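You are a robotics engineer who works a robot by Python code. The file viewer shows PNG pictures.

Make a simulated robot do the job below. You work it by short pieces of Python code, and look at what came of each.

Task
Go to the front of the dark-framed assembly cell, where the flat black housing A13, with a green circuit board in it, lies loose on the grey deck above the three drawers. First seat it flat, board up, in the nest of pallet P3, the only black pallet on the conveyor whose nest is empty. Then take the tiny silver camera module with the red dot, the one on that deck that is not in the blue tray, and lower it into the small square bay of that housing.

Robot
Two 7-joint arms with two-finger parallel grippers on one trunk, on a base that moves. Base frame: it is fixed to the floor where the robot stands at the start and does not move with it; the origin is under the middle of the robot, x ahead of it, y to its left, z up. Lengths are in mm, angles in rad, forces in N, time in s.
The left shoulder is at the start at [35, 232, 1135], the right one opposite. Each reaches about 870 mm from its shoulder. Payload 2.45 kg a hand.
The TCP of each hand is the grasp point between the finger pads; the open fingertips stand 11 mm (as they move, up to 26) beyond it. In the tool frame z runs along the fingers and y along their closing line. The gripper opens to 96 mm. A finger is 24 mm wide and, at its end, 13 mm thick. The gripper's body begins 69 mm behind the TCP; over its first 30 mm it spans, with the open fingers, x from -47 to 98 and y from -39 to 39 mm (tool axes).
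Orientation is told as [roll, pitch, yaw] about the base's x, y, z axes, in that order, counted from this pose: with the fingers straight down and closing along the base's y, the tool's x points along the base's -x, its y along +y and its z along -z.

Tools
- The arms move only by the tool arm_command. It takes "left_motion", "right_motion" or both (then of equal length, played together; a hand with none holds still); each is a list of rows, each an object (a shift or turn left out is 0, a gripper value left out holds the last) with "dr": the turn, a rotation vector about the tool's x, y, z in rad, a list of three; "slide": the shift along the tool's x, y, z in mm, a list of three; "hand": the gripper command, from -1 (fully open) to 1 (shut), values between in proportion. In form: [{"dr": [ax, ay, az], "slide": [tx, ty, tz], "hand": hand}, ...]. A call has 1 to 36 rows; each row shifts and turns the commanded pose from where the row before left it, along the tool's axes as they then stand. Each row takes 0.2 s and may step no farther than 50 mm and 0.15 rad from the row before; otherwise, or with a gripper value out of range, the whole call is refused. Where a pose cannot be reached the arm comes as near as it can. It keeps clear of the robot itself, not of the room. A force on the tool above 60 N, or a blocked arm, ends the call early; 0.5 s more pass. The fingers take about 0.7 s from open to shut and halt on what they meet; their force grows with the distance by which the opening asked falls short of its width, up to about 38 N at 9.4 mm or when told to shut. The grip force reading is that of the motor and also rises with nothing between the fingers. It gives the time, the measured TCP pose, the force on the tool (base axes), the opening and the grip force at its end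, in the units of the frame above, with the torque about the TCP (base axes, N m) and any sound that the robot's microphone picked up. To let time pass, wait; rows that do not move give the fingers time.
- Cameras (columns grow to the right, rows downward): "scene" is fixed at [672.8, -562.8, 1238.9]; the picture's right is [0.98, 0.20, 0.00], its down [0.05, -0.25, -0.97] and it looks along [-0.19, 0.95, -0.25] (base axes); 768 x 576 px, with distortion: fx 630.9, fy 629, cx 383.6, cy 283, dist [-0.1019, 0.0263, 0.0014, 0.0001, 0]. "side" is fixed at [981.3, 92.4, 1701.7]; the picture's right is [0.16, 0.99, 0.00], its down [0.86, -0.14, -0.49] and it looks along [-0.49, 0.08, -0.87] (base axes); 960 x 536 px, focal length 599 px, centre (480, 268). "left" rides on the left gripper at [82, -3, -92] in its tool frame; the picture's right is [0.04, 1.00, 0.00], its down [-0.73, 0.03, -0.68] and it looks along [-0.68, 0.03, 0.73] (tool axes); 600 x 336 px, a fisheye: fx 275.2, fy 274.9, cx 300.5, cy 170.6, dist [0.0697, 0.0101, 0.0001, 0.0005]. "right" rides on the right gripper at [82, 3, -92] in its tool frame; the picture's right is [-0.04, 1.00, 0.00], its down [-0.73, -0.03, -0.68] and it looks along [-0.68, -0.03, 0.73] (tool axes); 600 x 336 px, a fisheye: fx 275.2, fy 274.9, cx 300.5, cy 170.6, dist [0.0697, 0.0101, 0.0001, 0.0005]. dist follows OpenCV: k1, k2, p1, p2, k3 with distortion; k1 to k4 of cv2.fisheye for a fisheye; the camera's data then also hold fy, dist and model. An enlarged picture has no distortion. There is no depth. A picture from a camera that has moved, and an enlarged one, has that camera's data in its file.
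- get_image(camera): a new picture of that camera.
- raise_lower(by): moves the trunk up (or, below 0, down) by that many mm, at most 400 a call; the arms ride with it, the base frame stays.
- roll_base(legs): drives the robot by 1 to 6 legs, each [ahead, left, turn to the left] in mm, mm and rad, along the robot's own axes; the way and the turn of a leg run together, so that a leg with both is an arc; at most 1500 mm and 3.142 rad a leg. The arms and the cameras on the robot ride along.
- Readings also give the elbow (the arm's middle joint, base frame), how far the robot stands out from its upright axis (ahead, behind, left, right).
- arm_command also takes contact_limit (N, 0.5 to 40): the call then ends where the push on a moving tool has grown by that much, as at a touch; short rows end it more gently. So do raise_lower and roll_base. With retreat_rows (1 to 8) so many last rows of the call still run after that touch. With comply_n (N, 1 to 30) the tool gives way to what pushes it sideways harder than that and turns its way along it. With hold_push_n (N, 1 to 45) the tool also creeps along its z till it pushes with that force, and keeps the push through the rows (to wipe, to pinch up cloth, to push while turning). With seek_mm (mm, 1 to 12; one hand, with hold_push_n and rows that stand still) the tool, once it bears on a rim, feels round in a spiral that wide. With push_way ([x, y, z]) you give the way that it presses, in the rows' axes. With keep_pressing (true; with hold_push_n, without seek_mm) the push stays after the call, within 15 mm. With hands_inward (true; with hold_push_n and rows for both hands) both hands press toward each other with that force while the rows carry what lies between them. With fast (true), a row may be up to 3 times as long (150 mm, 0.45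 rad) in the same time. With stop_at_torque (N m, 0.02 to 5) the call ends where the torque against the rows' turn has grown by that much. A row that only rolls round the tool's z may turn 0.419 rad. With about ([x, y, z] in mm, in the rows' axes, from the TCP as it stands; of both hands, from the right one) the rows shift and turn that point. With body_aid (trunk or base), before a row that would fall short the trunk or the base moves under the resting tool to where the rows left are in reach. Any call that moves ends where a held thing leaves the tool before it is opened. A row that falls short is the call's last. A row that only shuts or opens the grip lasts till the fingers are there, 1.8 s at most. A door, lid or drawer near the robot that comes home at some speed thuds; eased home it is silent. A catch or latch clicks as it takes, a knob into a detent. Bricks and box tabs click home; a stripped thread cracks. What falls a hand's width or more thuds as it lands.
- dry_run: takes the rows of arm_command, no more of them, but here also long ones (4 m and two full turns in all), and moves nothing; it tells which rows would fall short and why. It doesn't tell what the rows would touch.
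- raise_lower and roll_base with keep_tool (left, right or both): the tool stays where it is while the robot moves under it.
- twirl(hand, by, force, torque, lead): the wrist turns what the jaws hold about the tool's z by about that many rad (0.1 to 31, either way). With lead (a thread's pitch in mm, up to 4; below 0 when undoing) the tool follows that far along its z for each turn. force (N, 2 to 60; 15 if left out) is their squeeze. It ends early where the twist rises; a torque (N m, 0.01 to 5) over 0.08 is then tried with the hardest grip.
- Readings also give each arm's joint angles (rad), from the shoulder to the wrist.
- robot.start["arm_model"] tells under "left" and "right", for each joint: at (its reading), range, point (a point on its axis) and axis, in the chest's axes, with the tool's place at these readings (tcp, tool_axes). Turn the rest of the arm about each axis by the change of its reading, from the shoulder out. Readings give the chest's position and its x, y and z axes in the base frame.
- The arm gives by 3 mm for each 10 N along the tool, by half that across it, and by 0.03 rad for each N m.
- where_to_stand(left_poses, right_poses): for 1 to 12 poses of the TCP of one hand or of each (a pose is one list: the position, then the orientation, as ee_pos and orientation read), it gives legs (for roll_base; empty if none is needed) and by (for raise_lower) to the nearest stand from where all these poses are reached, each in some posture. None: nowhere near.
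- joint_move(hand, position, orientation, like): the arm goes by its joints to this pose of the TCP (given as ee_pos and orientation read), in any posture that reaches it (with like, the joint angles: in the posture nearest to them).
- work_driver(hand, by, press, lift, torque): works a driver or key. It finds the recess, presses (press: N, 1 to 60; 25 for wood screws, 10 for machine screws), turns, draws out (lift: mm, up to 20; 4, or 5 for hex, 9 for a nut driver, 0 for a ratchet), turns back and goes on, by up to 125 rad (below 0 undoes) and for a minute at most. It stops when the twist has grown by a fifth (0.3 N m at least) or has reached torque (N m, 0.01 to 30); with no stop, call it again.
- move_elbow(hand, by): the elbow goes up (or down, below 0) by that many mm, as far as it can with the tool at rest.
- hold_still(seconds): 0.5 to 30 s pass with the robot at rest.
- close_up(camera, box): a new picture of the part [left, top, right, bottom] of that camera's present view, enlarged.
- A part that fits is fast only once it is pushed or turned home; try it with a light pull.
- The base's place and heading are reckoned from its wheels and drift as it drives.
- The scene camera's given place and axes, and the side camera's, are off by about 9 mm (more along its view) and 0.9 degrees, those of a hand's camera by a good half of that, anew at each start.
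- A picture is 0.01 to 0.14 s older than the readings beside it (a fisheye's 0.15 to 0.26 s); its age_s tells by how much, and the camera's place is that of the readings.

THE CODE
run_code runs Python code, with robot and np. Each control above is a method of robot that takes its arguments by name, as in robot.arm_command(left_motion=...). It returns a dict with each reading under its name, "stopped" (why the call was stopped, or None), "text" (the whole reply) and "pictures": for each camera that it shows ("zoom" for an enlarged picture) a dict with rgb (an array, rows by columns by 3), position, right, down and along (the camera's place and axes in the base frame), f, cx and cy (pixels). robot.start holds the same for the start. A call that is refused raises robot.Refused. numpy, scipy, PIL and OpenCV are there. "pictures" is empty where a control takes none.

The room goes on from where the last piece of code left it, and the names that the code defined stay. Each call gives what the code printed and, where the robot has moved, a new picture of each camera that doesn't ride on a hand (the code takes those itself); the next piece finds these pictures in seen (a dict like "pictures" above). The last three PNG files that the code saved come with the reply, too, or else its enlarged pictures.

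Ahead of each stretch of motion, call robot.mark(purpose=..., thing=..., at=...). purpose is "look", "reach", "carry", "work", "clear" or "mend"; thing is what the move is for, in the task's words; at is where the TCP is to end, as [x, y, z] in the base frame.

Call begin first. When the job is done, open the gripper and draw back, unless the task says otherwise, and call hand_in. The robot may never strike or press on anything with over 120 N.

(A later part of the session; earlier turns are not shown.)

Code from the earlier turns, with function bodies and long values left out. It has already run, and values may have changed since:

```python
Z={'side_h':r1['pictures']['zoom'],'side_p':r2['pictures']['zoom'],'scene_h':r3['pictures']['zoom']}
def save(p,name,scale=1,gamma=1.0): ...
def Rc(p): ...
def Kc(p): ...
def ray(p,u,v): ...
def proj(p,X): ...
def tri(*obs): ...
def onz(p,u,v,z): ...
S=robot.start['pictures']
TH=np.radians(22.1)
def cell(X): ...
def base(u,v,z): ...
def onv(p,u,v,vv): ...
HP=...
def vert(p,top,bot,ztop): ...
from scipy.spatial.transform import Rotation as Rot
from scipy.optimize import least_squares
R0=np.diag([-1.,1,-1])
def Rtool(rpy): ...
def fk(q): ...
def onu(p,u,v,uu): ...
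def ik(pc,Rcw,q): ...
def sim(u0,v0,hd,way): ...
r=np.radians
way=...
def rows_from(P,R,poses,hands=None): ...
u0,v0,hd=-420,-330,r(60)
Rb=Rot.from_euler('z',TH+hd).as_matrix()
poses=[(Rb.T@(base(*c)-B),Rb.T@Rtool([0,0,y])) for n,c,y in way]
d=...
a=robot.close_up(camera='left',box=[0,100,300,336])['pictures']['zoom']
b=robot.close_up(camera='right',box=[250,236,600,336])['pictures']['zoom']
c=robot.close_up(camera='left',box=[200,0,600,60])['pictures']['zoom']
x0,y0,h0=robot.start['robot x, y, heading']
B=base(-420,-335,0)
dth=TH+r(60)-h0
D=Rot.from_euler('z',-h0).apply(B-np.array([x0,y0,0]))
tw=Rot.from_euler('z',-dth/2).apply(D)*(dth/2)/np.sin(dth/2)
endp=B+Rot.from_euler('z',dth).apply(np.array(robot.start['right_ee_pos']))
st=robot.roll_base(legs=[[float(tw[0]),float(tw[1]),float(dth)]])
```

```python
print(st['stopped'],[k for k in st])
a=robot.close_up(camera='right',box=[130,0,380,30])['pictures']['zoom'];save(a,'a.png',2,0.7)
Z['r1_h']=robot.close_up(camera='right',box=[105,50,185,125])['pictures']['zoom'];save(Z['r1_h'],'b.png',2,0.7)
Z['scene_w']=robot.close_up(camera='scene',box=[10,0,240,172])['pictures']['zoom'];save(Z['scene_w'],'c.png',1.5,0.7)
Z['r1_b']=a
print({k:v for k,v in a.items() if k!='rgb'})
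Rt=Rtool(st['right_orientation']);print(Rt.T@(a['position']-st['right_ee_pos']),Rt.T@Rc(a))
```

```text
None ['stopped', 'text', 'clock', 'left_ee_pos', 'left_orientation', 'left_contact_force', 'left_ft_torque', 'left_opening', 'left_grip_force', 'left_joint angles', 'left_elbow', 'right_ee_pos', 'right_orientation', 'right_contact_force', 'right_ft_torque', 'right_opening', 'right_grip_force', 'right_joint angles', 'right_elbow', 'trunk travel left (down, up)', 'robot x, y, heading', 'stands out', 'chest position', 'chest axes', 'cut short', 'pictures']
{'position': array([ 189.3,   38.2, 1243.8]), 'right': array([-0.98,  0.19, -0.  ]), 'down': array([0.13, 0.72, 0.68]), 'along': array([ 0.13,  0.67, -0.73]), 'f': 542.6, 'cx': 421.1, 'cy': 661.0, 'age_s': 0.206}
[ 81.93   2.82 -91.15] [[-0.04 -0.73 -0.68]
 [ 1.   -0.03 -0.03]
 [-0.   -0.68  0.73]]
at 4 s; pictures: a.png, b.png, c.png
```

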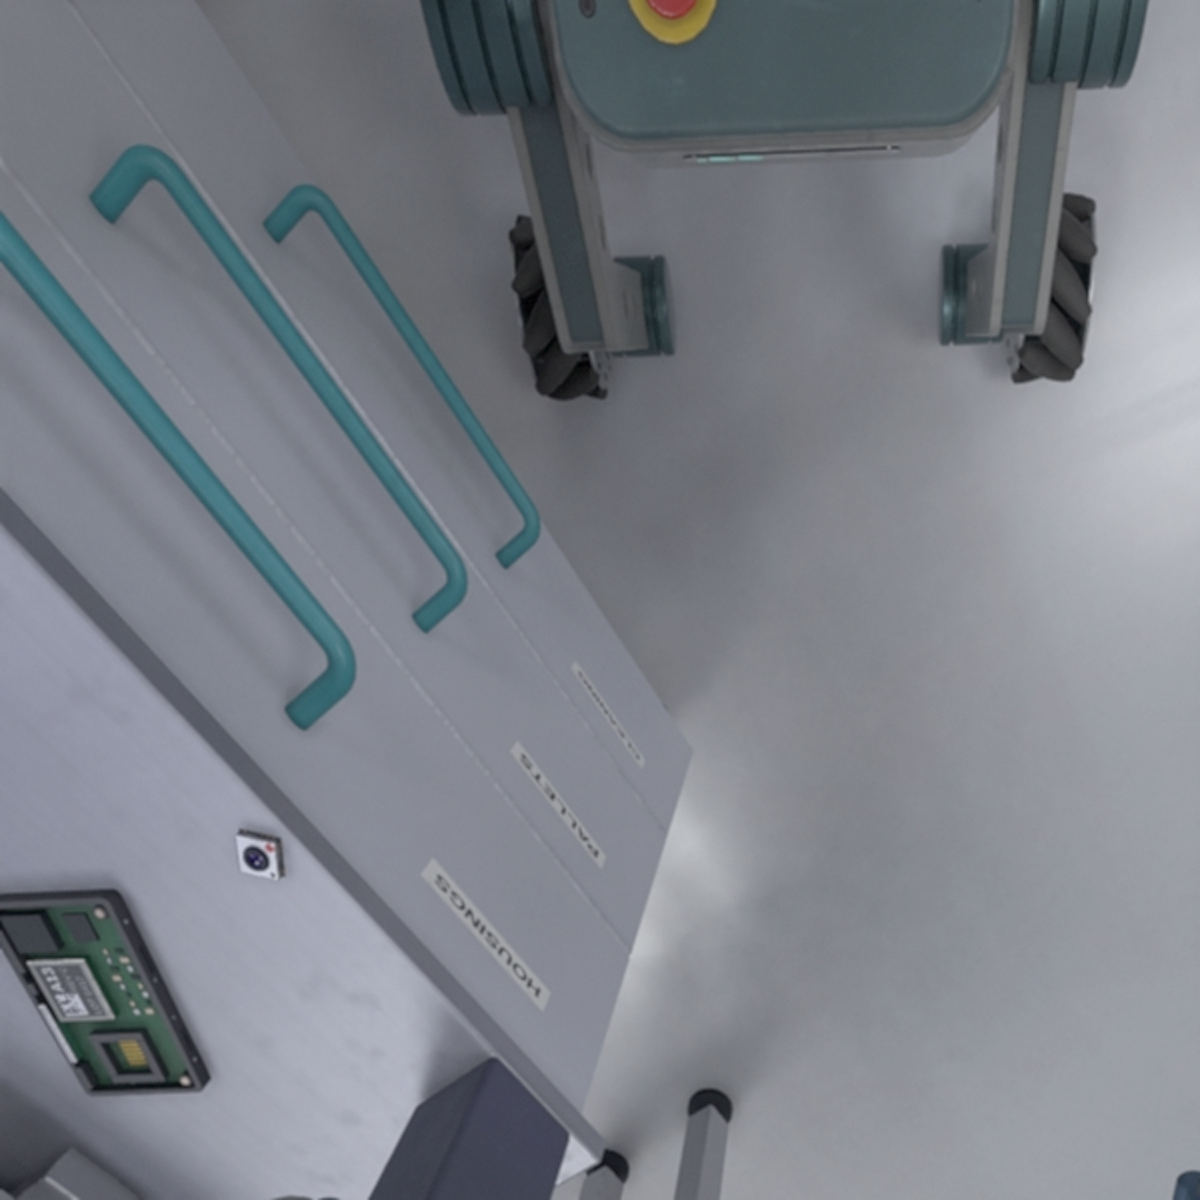

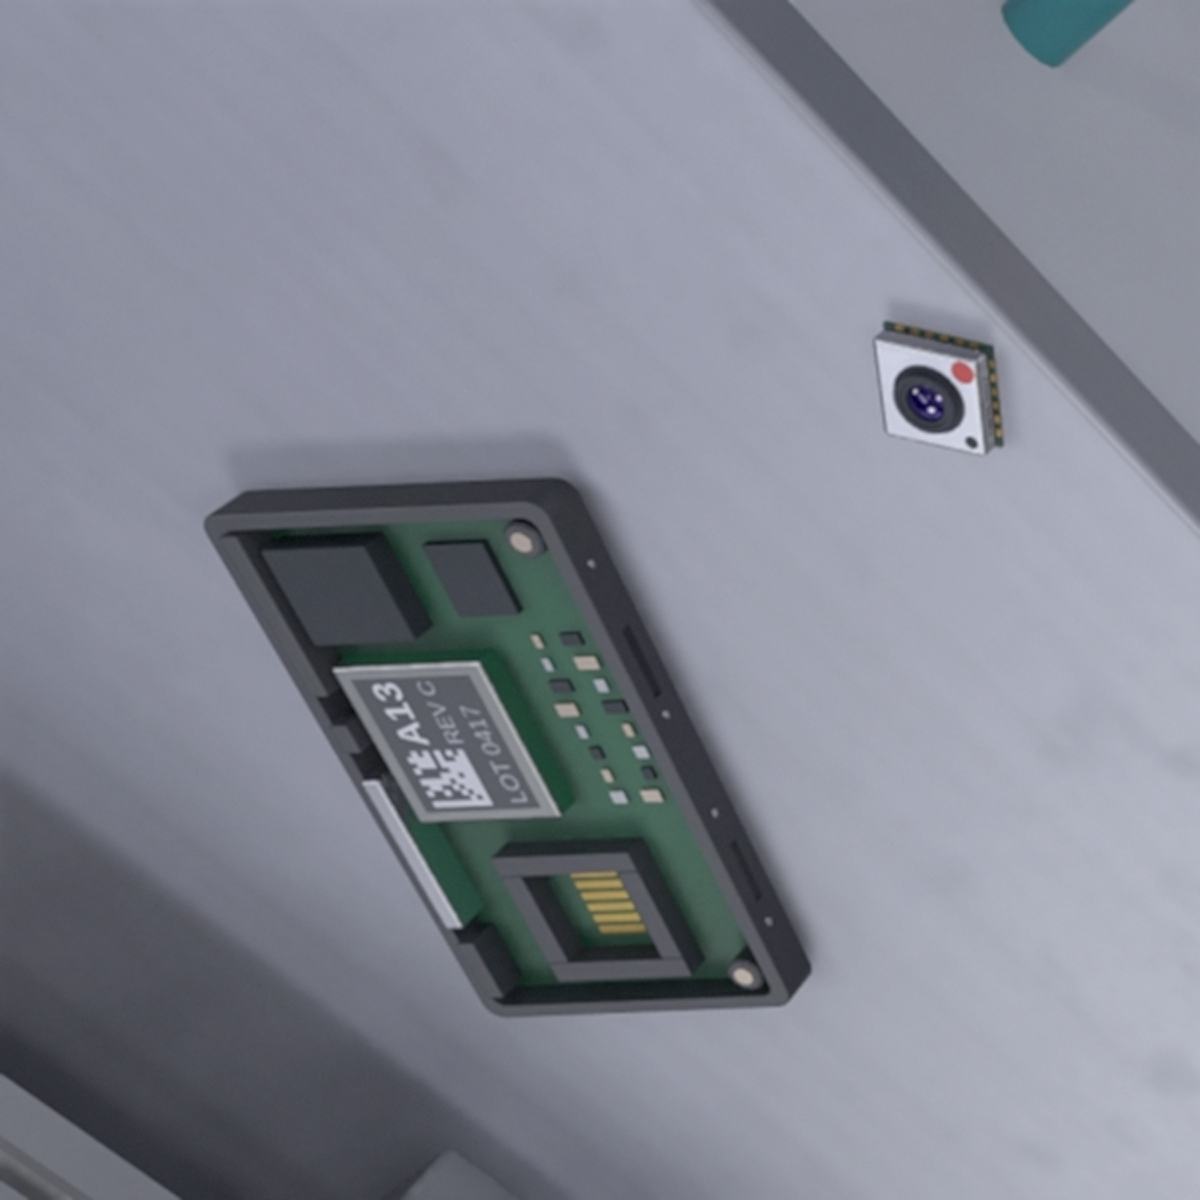

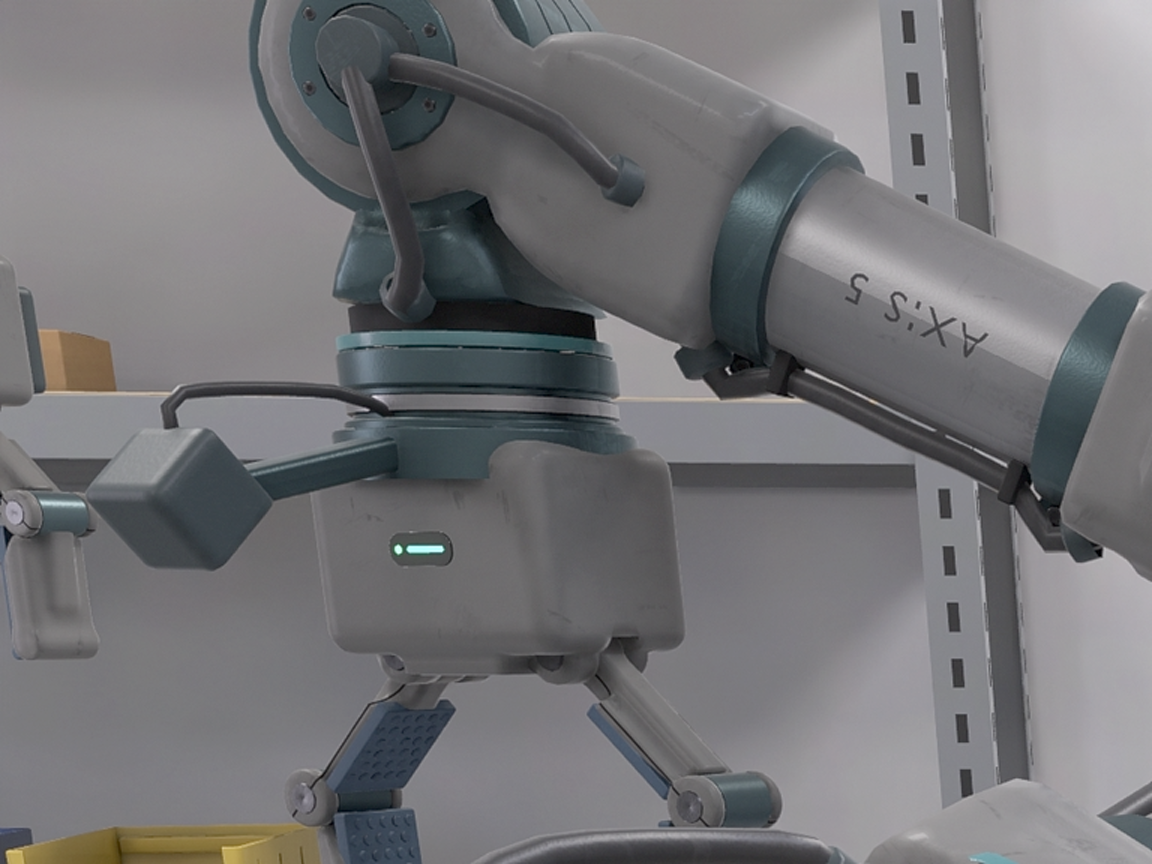

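```python
from scipy.interpolate import CubicSpline
from scipy.spatial.transform import Slerp
LOG=[]
def pose(s): return np.array(s['right_ee_pos']),Rtool(s['right_orientation'])
def show(s):
    P,R=pose(s);print('stopped',s['stopped'],'| t',s['clock'],'tcp',P,'cell',cell(P),'rpy',s['right_orientation'],'F',s['right_contact_force'],'T',s['right_ft_torque'],'open',s['right_opening'],s['right_grip_force'],'\n q',s['right_joint angles'],'elbow',cell(s['right_elbow']),'chest',s['chest position'],s['robot x, y, heading'],{k:v for k,v in s.items() if k not in robot.start and k!='pictures'})
def path(P,R,pts,R2,n,ease=True):
    pts=np.array([P]+list(pts));d=np.r_[0,np.cumsum(np.linalg.norm(np.diff(pts,axis=0),axis=1))];d/=d[-1]
    cs=CubicSpline(d,pts,bc_type='natural');sl=Slerp([0,1],Rot.from_matrix([R,R2]))
    t=np.linspace(0,1,n+1)[1:];s=0.35*t+0.65*(3*t*t-2*t**3) if ease else t
    s=np.clip(s,0,1)
    return [(cs(x),sl(x).as_matrix()) for x in s]
def box(p,X,m=8):
    uv=proj(p,X);h,w=p['rgb'].shape[:2];return [float(max(0,uv[:,0].min()-m)),float(max(0,uv[:,1].min()-m)),float(min(w,uv[:,0].max()+m)),float(min(h,uv[:,1].max()+m))]
print('boss',onz(Z['r1_h'],521/2,541/2,804),onz(Z['r1_h'],743/2,976/2,804))
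LOG.append(('r1',st))
P,R=pose(st)
T=base(66,-120,925)
ps=path(P,R,[base(-70,-130,1050),T],Rtool([0,0,r(-8)]),15)
rows=rows_from(P,R,ps)
print(max(np.linalg.norm(x['slide']) for x in rows),max(np.linalg.norm(x['dr']) for x in rows))
d=robot.dry_run(right_motion=rows);print(d['text'])
if 'every row is in reach' in d['text']:
    robot.mark(purpose='reach',thing='housing A13',at=[float(x) for x in T])
    st=robot.arm_command(right_motion=rows);show(st);LOG.append(('r2',st))
    Z['r2']=robot.get_image(camera='right')['pictures']['right'];save(Z['r2'],'a.png',2,0.8)
```

```text
boss [522.81 157.03 804.  ] [534.1  233.88 804.  ]
36.04345490198106 0.13788207208455794
every row is in reach
stopped None | t 8.1 tcp [537.1 189.2 926.3] cell [  66.92 -121.72  926.3 ] rpy [0.003, 0.003, -0.135] F [-1.0, 1.0, -0.4] T [0.03, 0.01, 0.02] open 96.0 0.1 
 q [1.642, 1.155, -1.566, 2.032, -1.573, 1.567, -0.705] elbow [ 143.96 -433.83 1133.4 ] chest [171.4, -174.1, 1134.4] [167.5, -193.4, 1.425] {"right joints allow a turn about the tool's z of": [3.665, -2.269]}
at 8 s; pictures: scene, side, a.png
```

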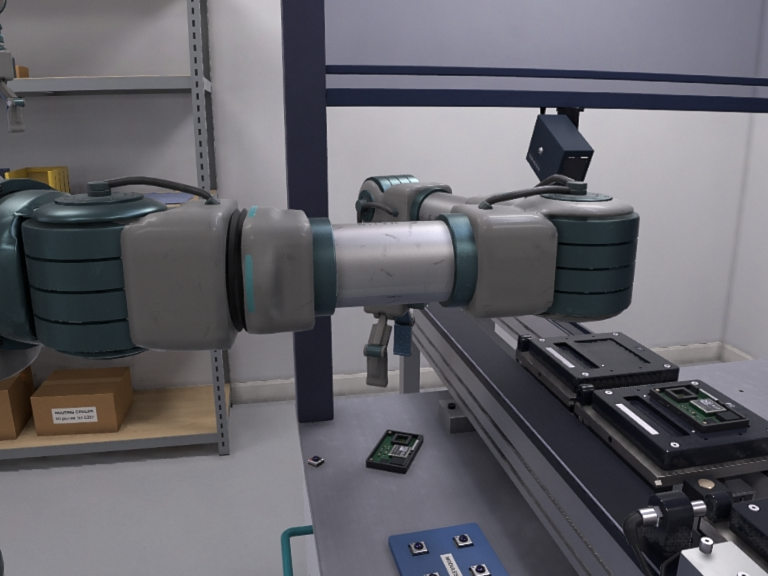

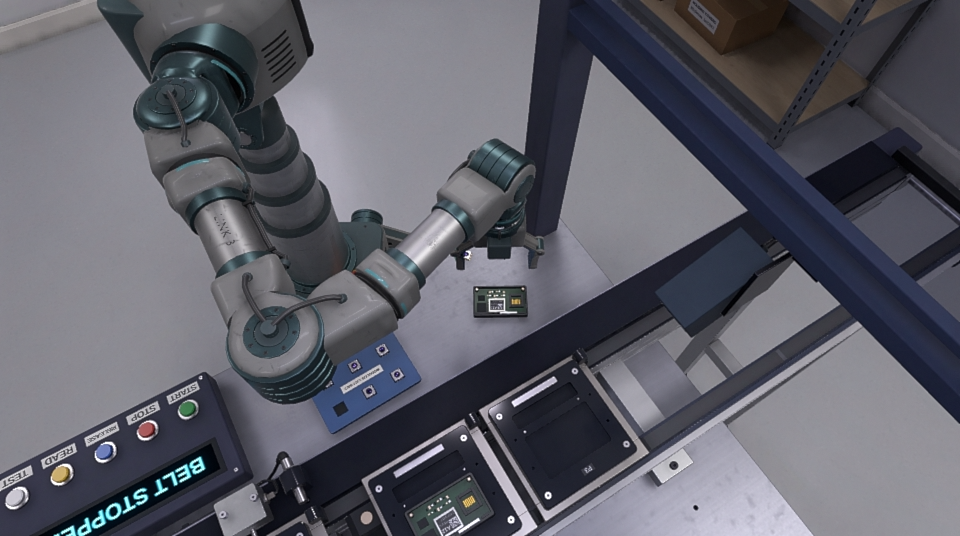

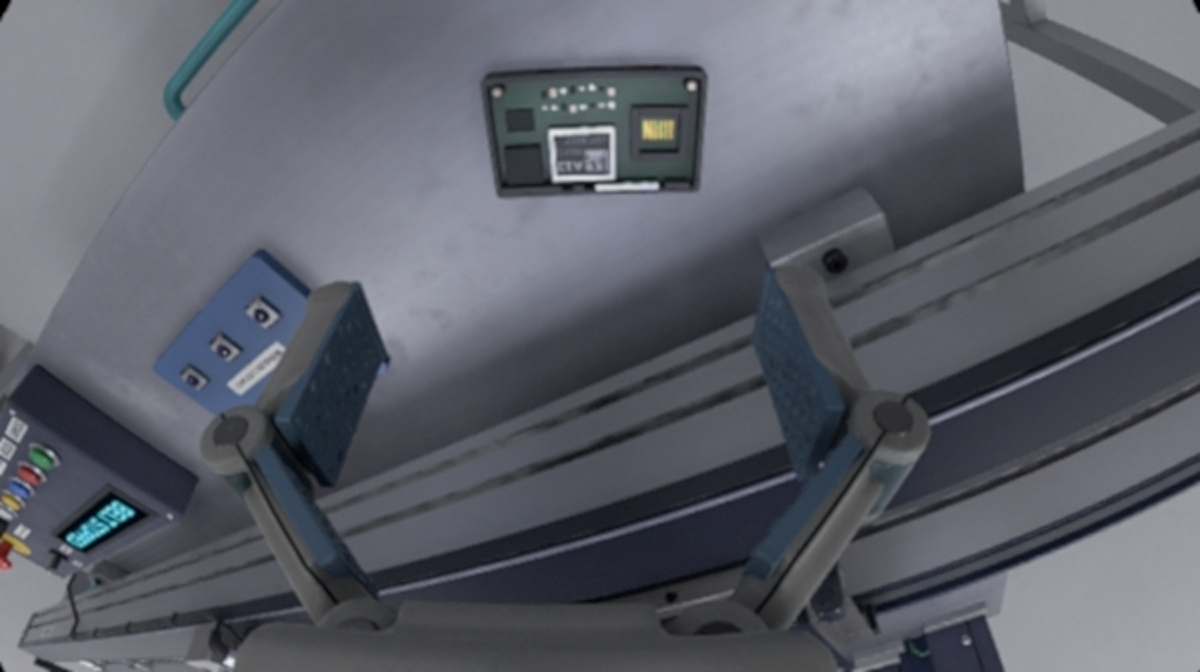

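```python
def cu(cam,b,name,fn=None,scale=2,g=0.7):
    p=robot.close_up(camera=cam,box=[float(x) for x in b])['pictures']['zoom'];Z[name]=p
    if fn: save(p,fn,scale,g)
    return p
cu('right',[236,25,360,105],'r2_h','a.png')
cu('right',[95,130,215,250],'fingR','b.png')
cu('right',[360,125,480,245],'fingL','c.png')
P,R=pose(st);print(R.T@(Z['r2_h']['position']-P),R.T@Rc(Z['r2_h']),Z['r2']['position'],Z['r2_h']['position'],Z['fingL']['position'])
for k in ('r2_h','fingR','fingL'): print(Z[k]['f'],Z[k]['cx'],Z[k]['cy'])
```

```text
[ 82.07   4.31 -92.94] [[-0.04 -0.73 -0.68]
 [ 1.   -0.03 -0.03]
 [ 0.   -0.68  0.73]] [ 456.6  204.2 1019.5] [ 456.6  204.2 1019.5] [ 456.6  204.2 1019.5]
1216.4 312.3 800.4
1036.2 930.4 210.2
1128.6 -247.2 230.2
at 8 s; pictures: a.png, b.png, c.png
```

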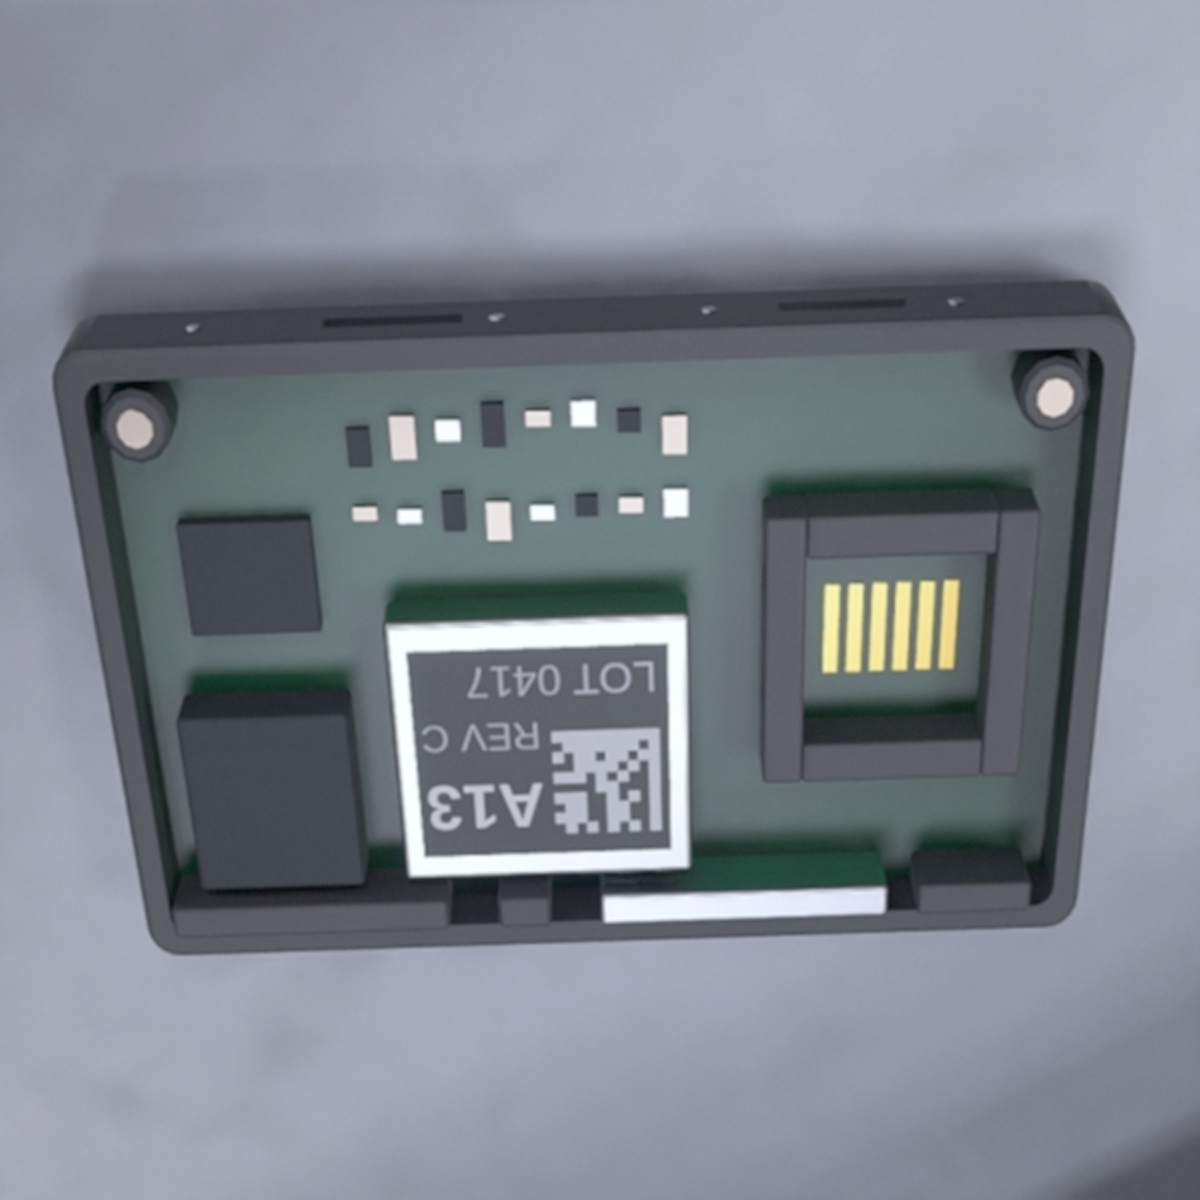

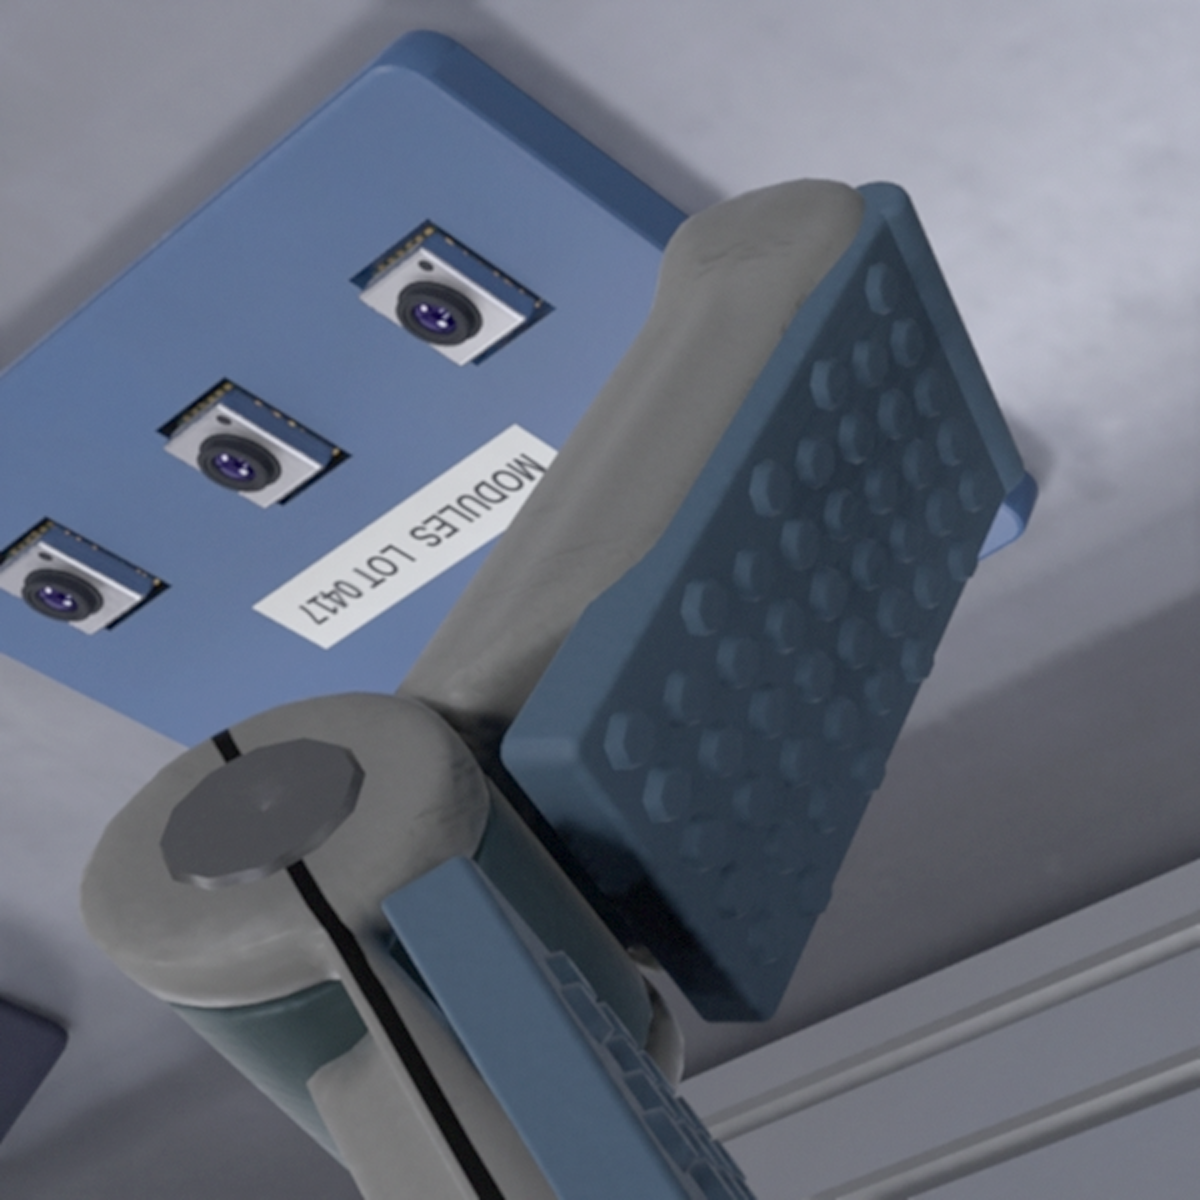

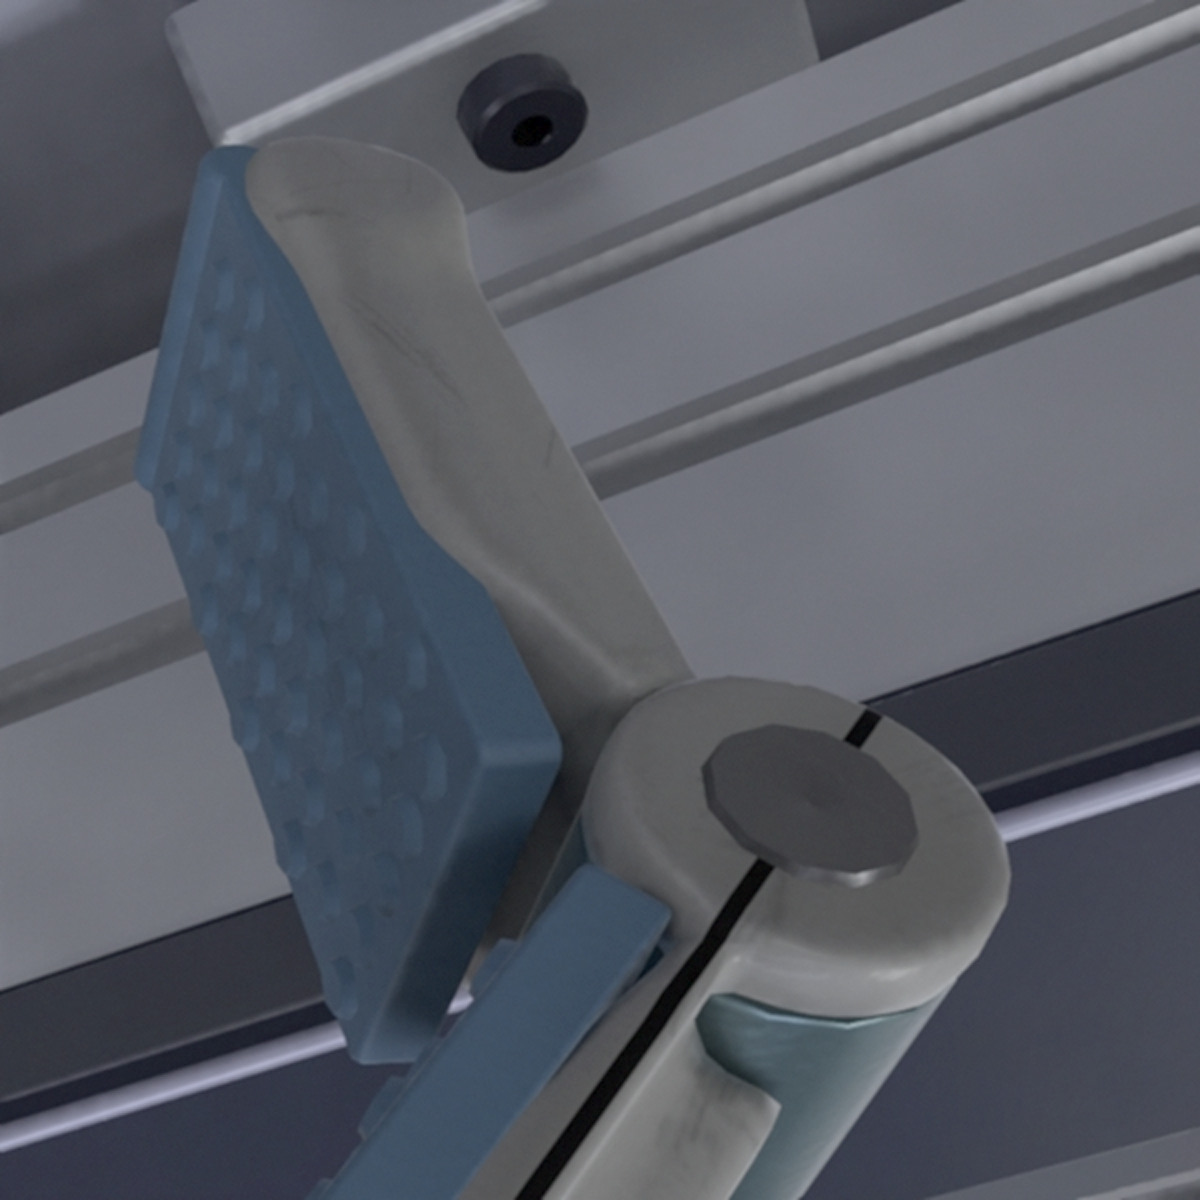

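```python
cu('scene',[335,310,445,392],'scene_f2','a.png',1.5)
cu('side',[420,125,580,280],'side_f2','b.png',1.5)
cu('right',[170,0,290,20],'r2_m','c.png')
```

```text
at 8 s; pictures: a.png, b.png, c.png
```

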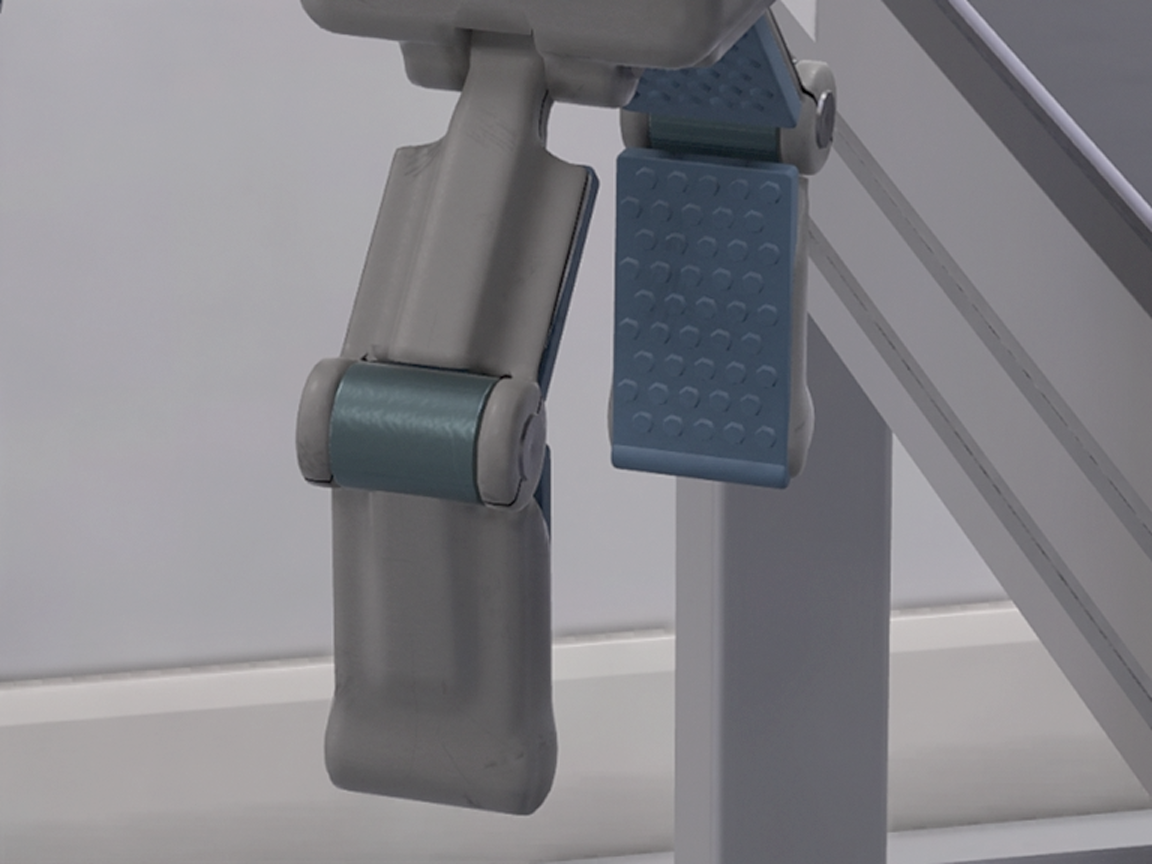

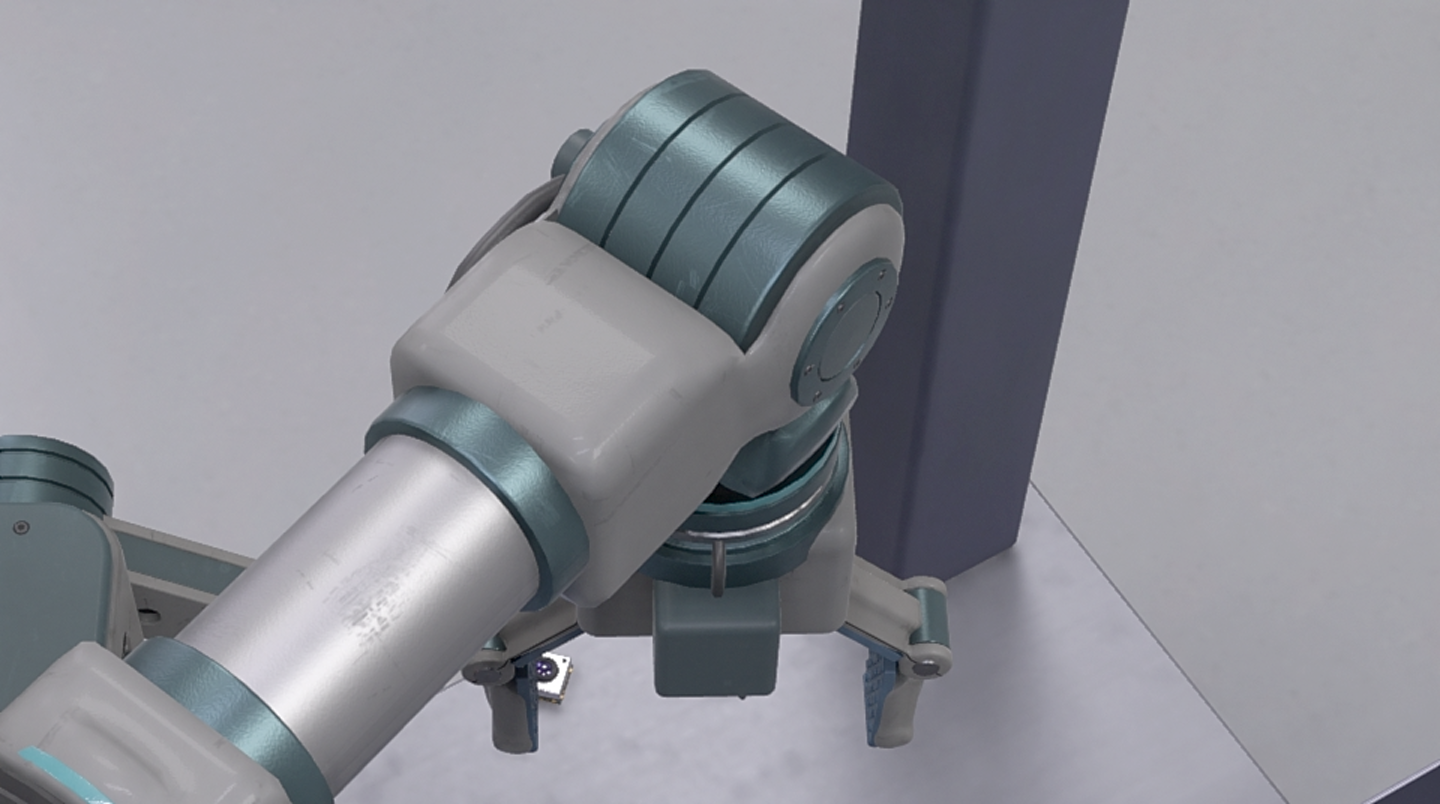

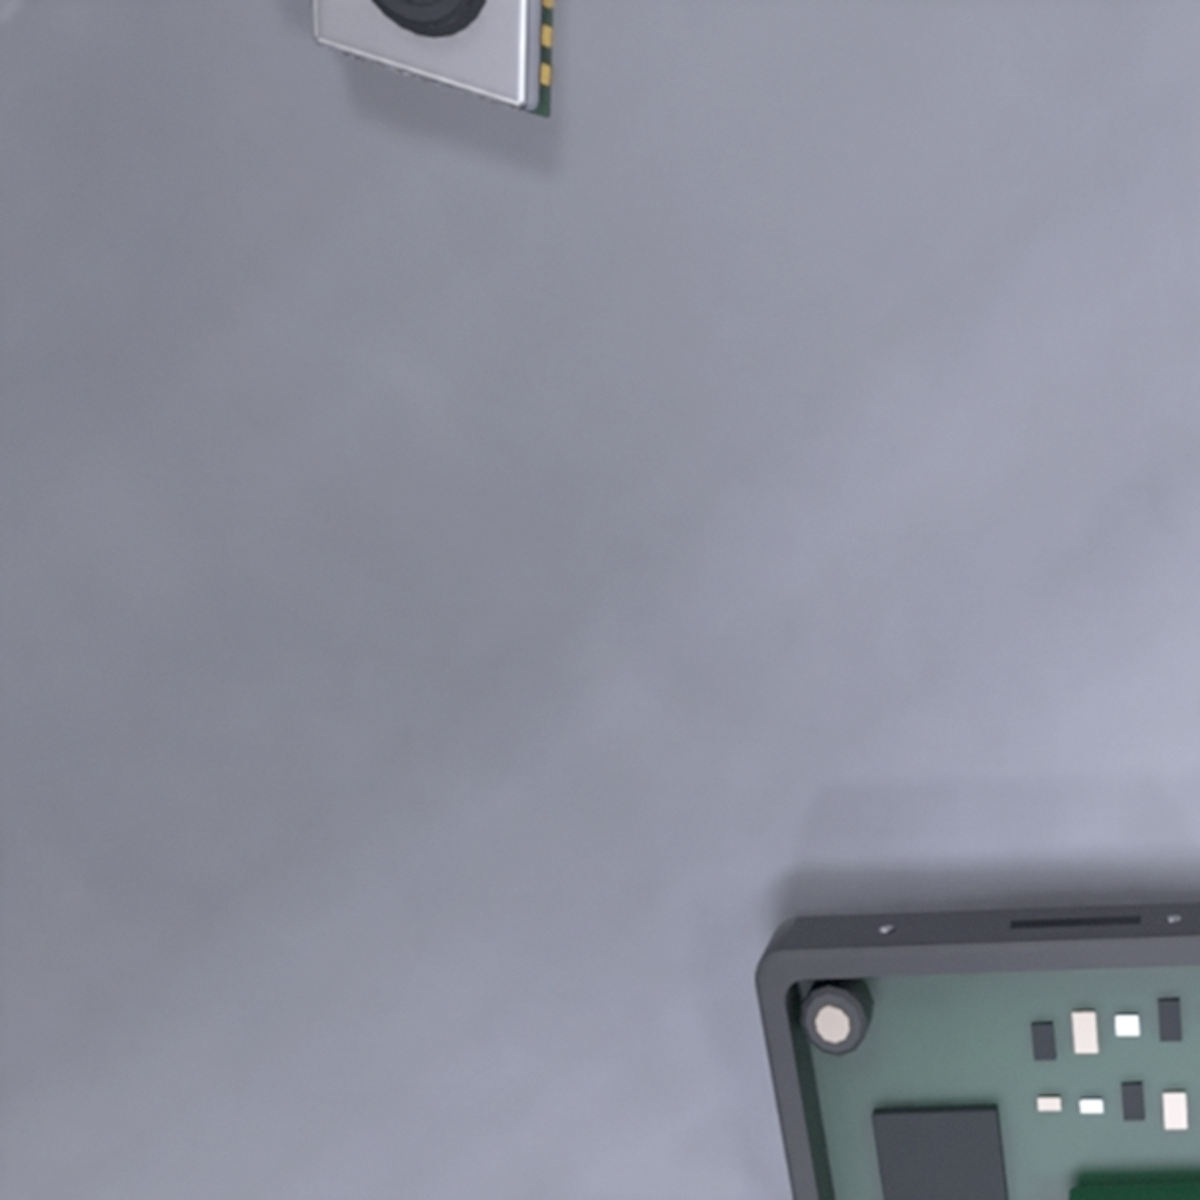

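```python
MR=Rot.from_matrix(np.mean([pose(s)[1].T@Rc(Z[n]) for n,s in LOG],axis=0)).as_matrix();MT=np.array([82.,3,-92])
print(MR)
OBS=[]   # (picture, camera, stop, point, u, v, sigma px)
def add(pic,cam,stop,d,scale=1,sig=1.0):
    for n,(u,v) in d.items(): OBS.append((pic,cam,stop,n,u/scale,v/scale,sig))
add('side_h2','side',None,{'H0:'+n:a for n,(a,b) in HP.items() if n!='strip_l'},1,1.5)
add('scene_h2','scene',None,{'H0:'+n:b for n,(a,b) in HP.items() if n!='strip_l'},1,1.5)
add('side_m','side',None,{'red':(448,213),'blk':(544,234),'mb_br':(395,337)},1,2);add('scene_m','scene',None,{'red':(299,282),'mb_br':(397,405)},1,2)
add('r1_h','right','r1',{'red':(962,373),'blk':(971,442),'H0:boss1':(521,541),'H0:boss2':(743,976),'H0:w1':(619,797),'H0:w2':(641,752),'H0:sh_fr':(480,661),'H0:sh_fl':(561,816),'H0:sh_bl':(421,822),'H0:sh_br':(333,668),'H0:bay_o_br':(493,857),'H0:bay_o_fr':(628,853),'H0:bay_o_fl':(692,976),'H0:bay_o_bl':(560,981)},2,0.7)
add('r2_h','right','r2',{'H0:'+n:v for n,v in {'boss1':(135,429),'boss2':(1054,397),'w1':(676,503),'w2':(583,414),'sh_fr':(386,623),'sh_fl':(688,614),'sh_bl':(690,868),'sh_br':(410,878),'bay_o_fr':(765,518),'bay_o_fl':(1041,508),'bay_o_bl':(1017,773),'bay_o_br':(763,781),'bay_i_fr':(806,559),'bay_i_fl':(996,552),'bay_i_bl':(983,738),'bay_i_br':(803,744)}.items()},2,0.8)
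add('fingR','right','r2',{'T:tip+-':(905,192),'T:tip--':(1025,474),'T:top+-':(577,755),'T:top--':(768,1017)},2,3)
add('fingL','right','r2',{'T:tip++':(206,156),'T:tip-+':(136,474),'T:top++':(483,760),'T:top-+':(358,1060)},2,3)
add('fingR','right','r2',{'T:kn+-':(263,806)},2,1.5);add('fingL','right','r2',{'T:kn++':(811,799)},2,1.5)
add('scene_f2','scene','r2',{'T:top++':(617,155),'T:top-+':(796,170),'T:tip++':(613,466),'T:tip-+':(787,487),'T:kn-+':(828,119),'T:kn--':(535,447)},1.5,1.5)
add('side_f2','side','r2',{'T:kn--':(486,671),'T:kn-+':(929,667),'T:tip--':(537,751),'T:tip-+':(868,747)},1.5,1)
add('side_n','side',None,{'N:s4':(163.5,224.5),'N:s2':(1241,458),'N:h1':(928,38),'N:h2':(1084,258.5),'N:h3':(450,661.5),'N:h4':(302,423.5)},1.5,0.7)
add('side_p','side',None,{'N:s1':(507.5,88),'N:s3':(432.5,438.5)},1,0.6)
add('scene_n','scene',None,{'N:s4':(365,620.5),'N:s2':(678.5,214.5),'N:h1':(174,259.5),'N:h2':(446,239),'N:h3':(943.5,564),'N:h4':(638,590.5)},1.5,0.8)
add('scene_p','scene',None,{'N:s1':(188,305),'N:s3':(943,463)},1.5,0.8)
STOP=dict(LOG)
# parameters: name -> (init, prior sigma or None).  Object frames: x = depth, y = left
PR={'mount':(np.zeros(6),[4,4,4,.012,.012,.012]),'scene':(np.zeros(6),[15,15,15,.02,.02,.02]),'side':(np.zeros(6),[15,15,15,.02,.02,.02]),
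 'fing':(np.array([11.,-29,15.5,61,-33]),[1,5,3,5,5]),
 'H0':(np.array([543.,196,804,r(-8)]),None),'N':(np.array([817.,230,951,TH]),None),
 'hb':(np.array([39.,-21,0]),[2,1e-3,1e-3]),'bay':(np.array([0.5,26.5,.4,12,8.4]),None),'sh':(np.array([-3.5,21,-19.4,7.6,-.5]),None),'w':(np.array([-11.5,7,-19.4,-1,-5]),None),
 'pal':(np.array([-71.,39,58.7,.7,-20,20,56]),[5,5,5,2,1e-3,5,5]),
 'red':(np.array([432.,150.8,799.2]),None),'blk':(np.array([436.,160,799.2]),None),'mb_br':(np.array([443.,143,793]),None)}
def Rz(a): return Rot.from_euler('z',a).as_matrix()
def toolpose(p,s):
    P,R=pose(STOP[s]);d=p['d_'+s];return P+d[:3],Rot.from_rotvec(d[3:]).as_matrix()@R
def hpt(p,n):
    if n.startswith('boss'): return np.array([p['hb'][1],p['hb'][0]*(1 if n[-1]=='2' else -1),p['hb'][2]])
    if n.startswith('bay'):
        b=p['bay'];h=b[3] if n[4]=='o' else b[4];return np.array([b[0]+h*(1 if n[-2]=='b' else -1),b[1]+h*(1 if n[-1]=='l' else -1),b[2]])
    if n.startswith('sh'): s=p['sh'];return np.array([s[1] if n[-2]=='b' else s[0],s[3] if n[-1]=='l' else s[2],s[4]])
    w=p['w'];return np.array([w[0],w[1],w[4]]) if n=='w1' else np.array([w[2],w[3],w[4]])
def npt(p,n):
    a=p['pal'];i=int(n[1]);sy=1 if i<3 else -1;bk=i in(2,3)
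    return np.array([a[1] if bk else a[0],sy*a[2],a[3]]) if n[0]=='s' else np.array([a[5] if bk else a[4],sy*a[6],0])
def point(p,n,TP,stop):
    if ':' not in n: return p[n]
    k,m=n.split(':')
    if k=='T':
        sx=1 if m[-2]=='+' else -1;sy=1 if m[-1]=='+' else -1;f=p['fing']
        x={'tip':[f[0],48,10.7],'top':[f[0],48.6,f[1]],'kn':f[2:5]}[m[:-2]]*np.array([sx,sy,1]);P,R=TP[stop];return P+R@x
    if k=='HT': P,R=TP[stop];return P+R@(p[k][:3]+Rot.from_rotvec(p[k][3:]).as_matrix()@R0@hpt(p,m))
    return p[k][:3]+Rz(p[k][3])@(npt(p,m) if k=='N' else hpt(p,m))
def campose(p,cam,stop,TP=None):
    if cam=='right':
        P,R=TP[stop] if TP else toolpose(p,stop);m=p['mount'];return P+R@(MT+m[:3]),R@Rot.from_rotvec(m[3:]).as_matrix()@MR
    m=p[cam];return S[cam]['position']+m[:3],Rot.from_rotvec(m[3:]).as_matrix()@Rot.from_matrix(Rc(S[cam])).as_matrix()
def cal(pic,cam,stop=None):
    q=dict(Z[pic] if isinstance(pic,str) else pic);C,R=campose(SOL,cam,stop);q.update(position=C,right=R[:,0],down=R[:,1],along=R[:,2]);return q
SOL={};EXTRA=[lambda p:[(p['red'][2]-p['blk'][2])/0.1]]
def solve():
    global SOL,SD
    for s in STOP: PR.setdefault('d_'+s,(np.zeros(6),[.7,.7,.7,.002,.002,.002]))
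    ks=list(PR);ix=np.cumsum([0]+[len(PR[k][0]) for k in ks])
    un=lambda x:{k:x[ix[i]:ix[i+1]] for i,k in enumerate(ks)}
    def f(x):
        p=un(x);TP={s:toolpose(p,s) for s in STOP};cc={};o=[]
        for pic,cam,stop,n,u,v,sg in OBS:
            key=(cam,stop if cam=='right' else None)
            if key not in cc: cc[key]=campose(p,cam,stop,TP)
            C,R=cc[key];c=R.T@(point(p,n,TP,stop)-C);z=Z[pic]
            o+=[(z['f']*c[0]/c[2]+z['cx']-u)/sg,(z['f']*c[1]/c[2]+z['cy']-v)/sg]
        for k in ks:
            if PR[k][1] is not None: o+=list((p[k]-PR[k][0])/np.array(PR[k][1]))
        for e in EXTRA: o+=list(e(p))
        return np.array(o)
    s=least_squares(f,np.concatenate([SOL.get(k,PR[k][0]) for k in ks]),x_scale='jac',loss='soft_l1',f_scale=2,max_nfev=25)
    SOL=un(s.x);SD=un(np.sqrt(np.diag(np.linalg.pinv(s.jac.T@s.jac,hermitian=True))))
    e=s.fun[:2*len(OBS)].reshape(-1,2);print('rms',np.sqrt((e**2).mean()))
    for o,x in zip(OBS,e):
        if np.abs(x).max()>2.5: print('  out',o[0],o[3],x)
np.set_printoptions(precision=3)
solve()
for k in SOL: print(k,SOL[k],SD[k])
```

```text
[[-0.04 -0.73 -0.68]
 [ 1.   -0.03 -0.03]
 [ 0.   -0.68  0.73]]
rms 1.8313908667190748
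  out scene_h2 H0:boss1 [-1.416 -3.383]
  out scene_h2 H0:bay_o_br [-5.321  2.412]
  out scene_h2 H0:sh_fr [ 0.011 -4.024]
  out scene_m red [-0.197 -3.077]
  out fingR T:tip+- [ 0.687 -2.765]
  out fingR T:tip-- [ 0.585 -3.567]
  out fingL T:tip++ [ 1.497 -3.198]
  out fingL T:tip-+ [ 2.149 -3.928]
  out fingR T:kn+- [-8.086 -1.216]
  out fingL T:kn++ [11.63  -0.101]
  out side_f2 T:tip-- [2.515 0.632]
  out side_f2 T:tip-+ [ 3.35 -1.57]
  out side_n N:s4 [-3.29   0.459]
  out side_n N:s2 [ 0.511 -3.017]
  out side_n N:h1 [-2.236 -5.989]
  out side_n N:h2 [ 0.422 -3.618]
  out side_n N:h3 [-2.557  1.278]
  out side_n N:h4 [-4.998 -1.54 ]
  out scene_n N:s4 [-1.421 -4.961]
  out scene_n N:s2 [0.67  4.661]
  out scene_n N:h2 [0.609 2.643]
  out scene_n N:h4 [-4.941 -2.667]
mount [ 1.421  9.071  0.878 -0.002 -0.001 -0.001] [0.319 0.471 0.411 0.002 0.003 0.003]
scene [ 3.383 -1.801 -0.863 -0.002 -0.001 -0.005] [2.953 2.853 2.701 0.002 0.002 0.003]
side [ 1.141  0.412  1.926  0.    -0.001  0.003] [2.816 2.996 3.229 0.003 0.002 0.003]
fing [ 11.571 -32.701  12.787  61.13  -36.225] [0.163 0.3   0.318 0.419 0.337]
H0 [543.345 196.248 802.797  -0.14 ] [1.055 0.82  2.694 0.003]
N [805.937 224.845 949.546   0.388] [1.647 1.239 2.443 0.003]
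hb [ 39.145 -21.     -0.   ] [0.153 0.001 0.001]
bay [ 0.319 26.829 -0.119 12.007  8.403] [0.115 0.129 0.169 0.055 0.049]
sh [ -3.405  21.081 -19.471   7.849  -0.909] [0.115 0.17  0.132 0.115 0.178]
w [-11.59    7.063 -19.336  -0.924  -5.373] [0.125 0.128 0.119 0.124 0.189]
pal [-55.099  55.525  58.871   0.151 -20.     19.982  57.09 ] [0.261 0.352 0.267 0.222 0.001 0.239 0.251]
red [436.267 150.173 798.142] [0.942 0.757 2.707]
blk [440.514 160.255 798.179] [0.944 0.758 2.707]
mb_br [447.363 142.525 791.155] [0.997 0.813 2.765]
d_r1 [ 0.489  0.788  1.166  0.003 -0.003  0.003] [0.727 0.785 1.025 0.002 0.003 0.002]
d_r2 [ 1.41  -0.33   6.232  0.004 -0.002  0.001] [1.035 0.682 2.344 0.002 0.002 0.002]
at 8 s; pictures: none, as the robot has not moved
```

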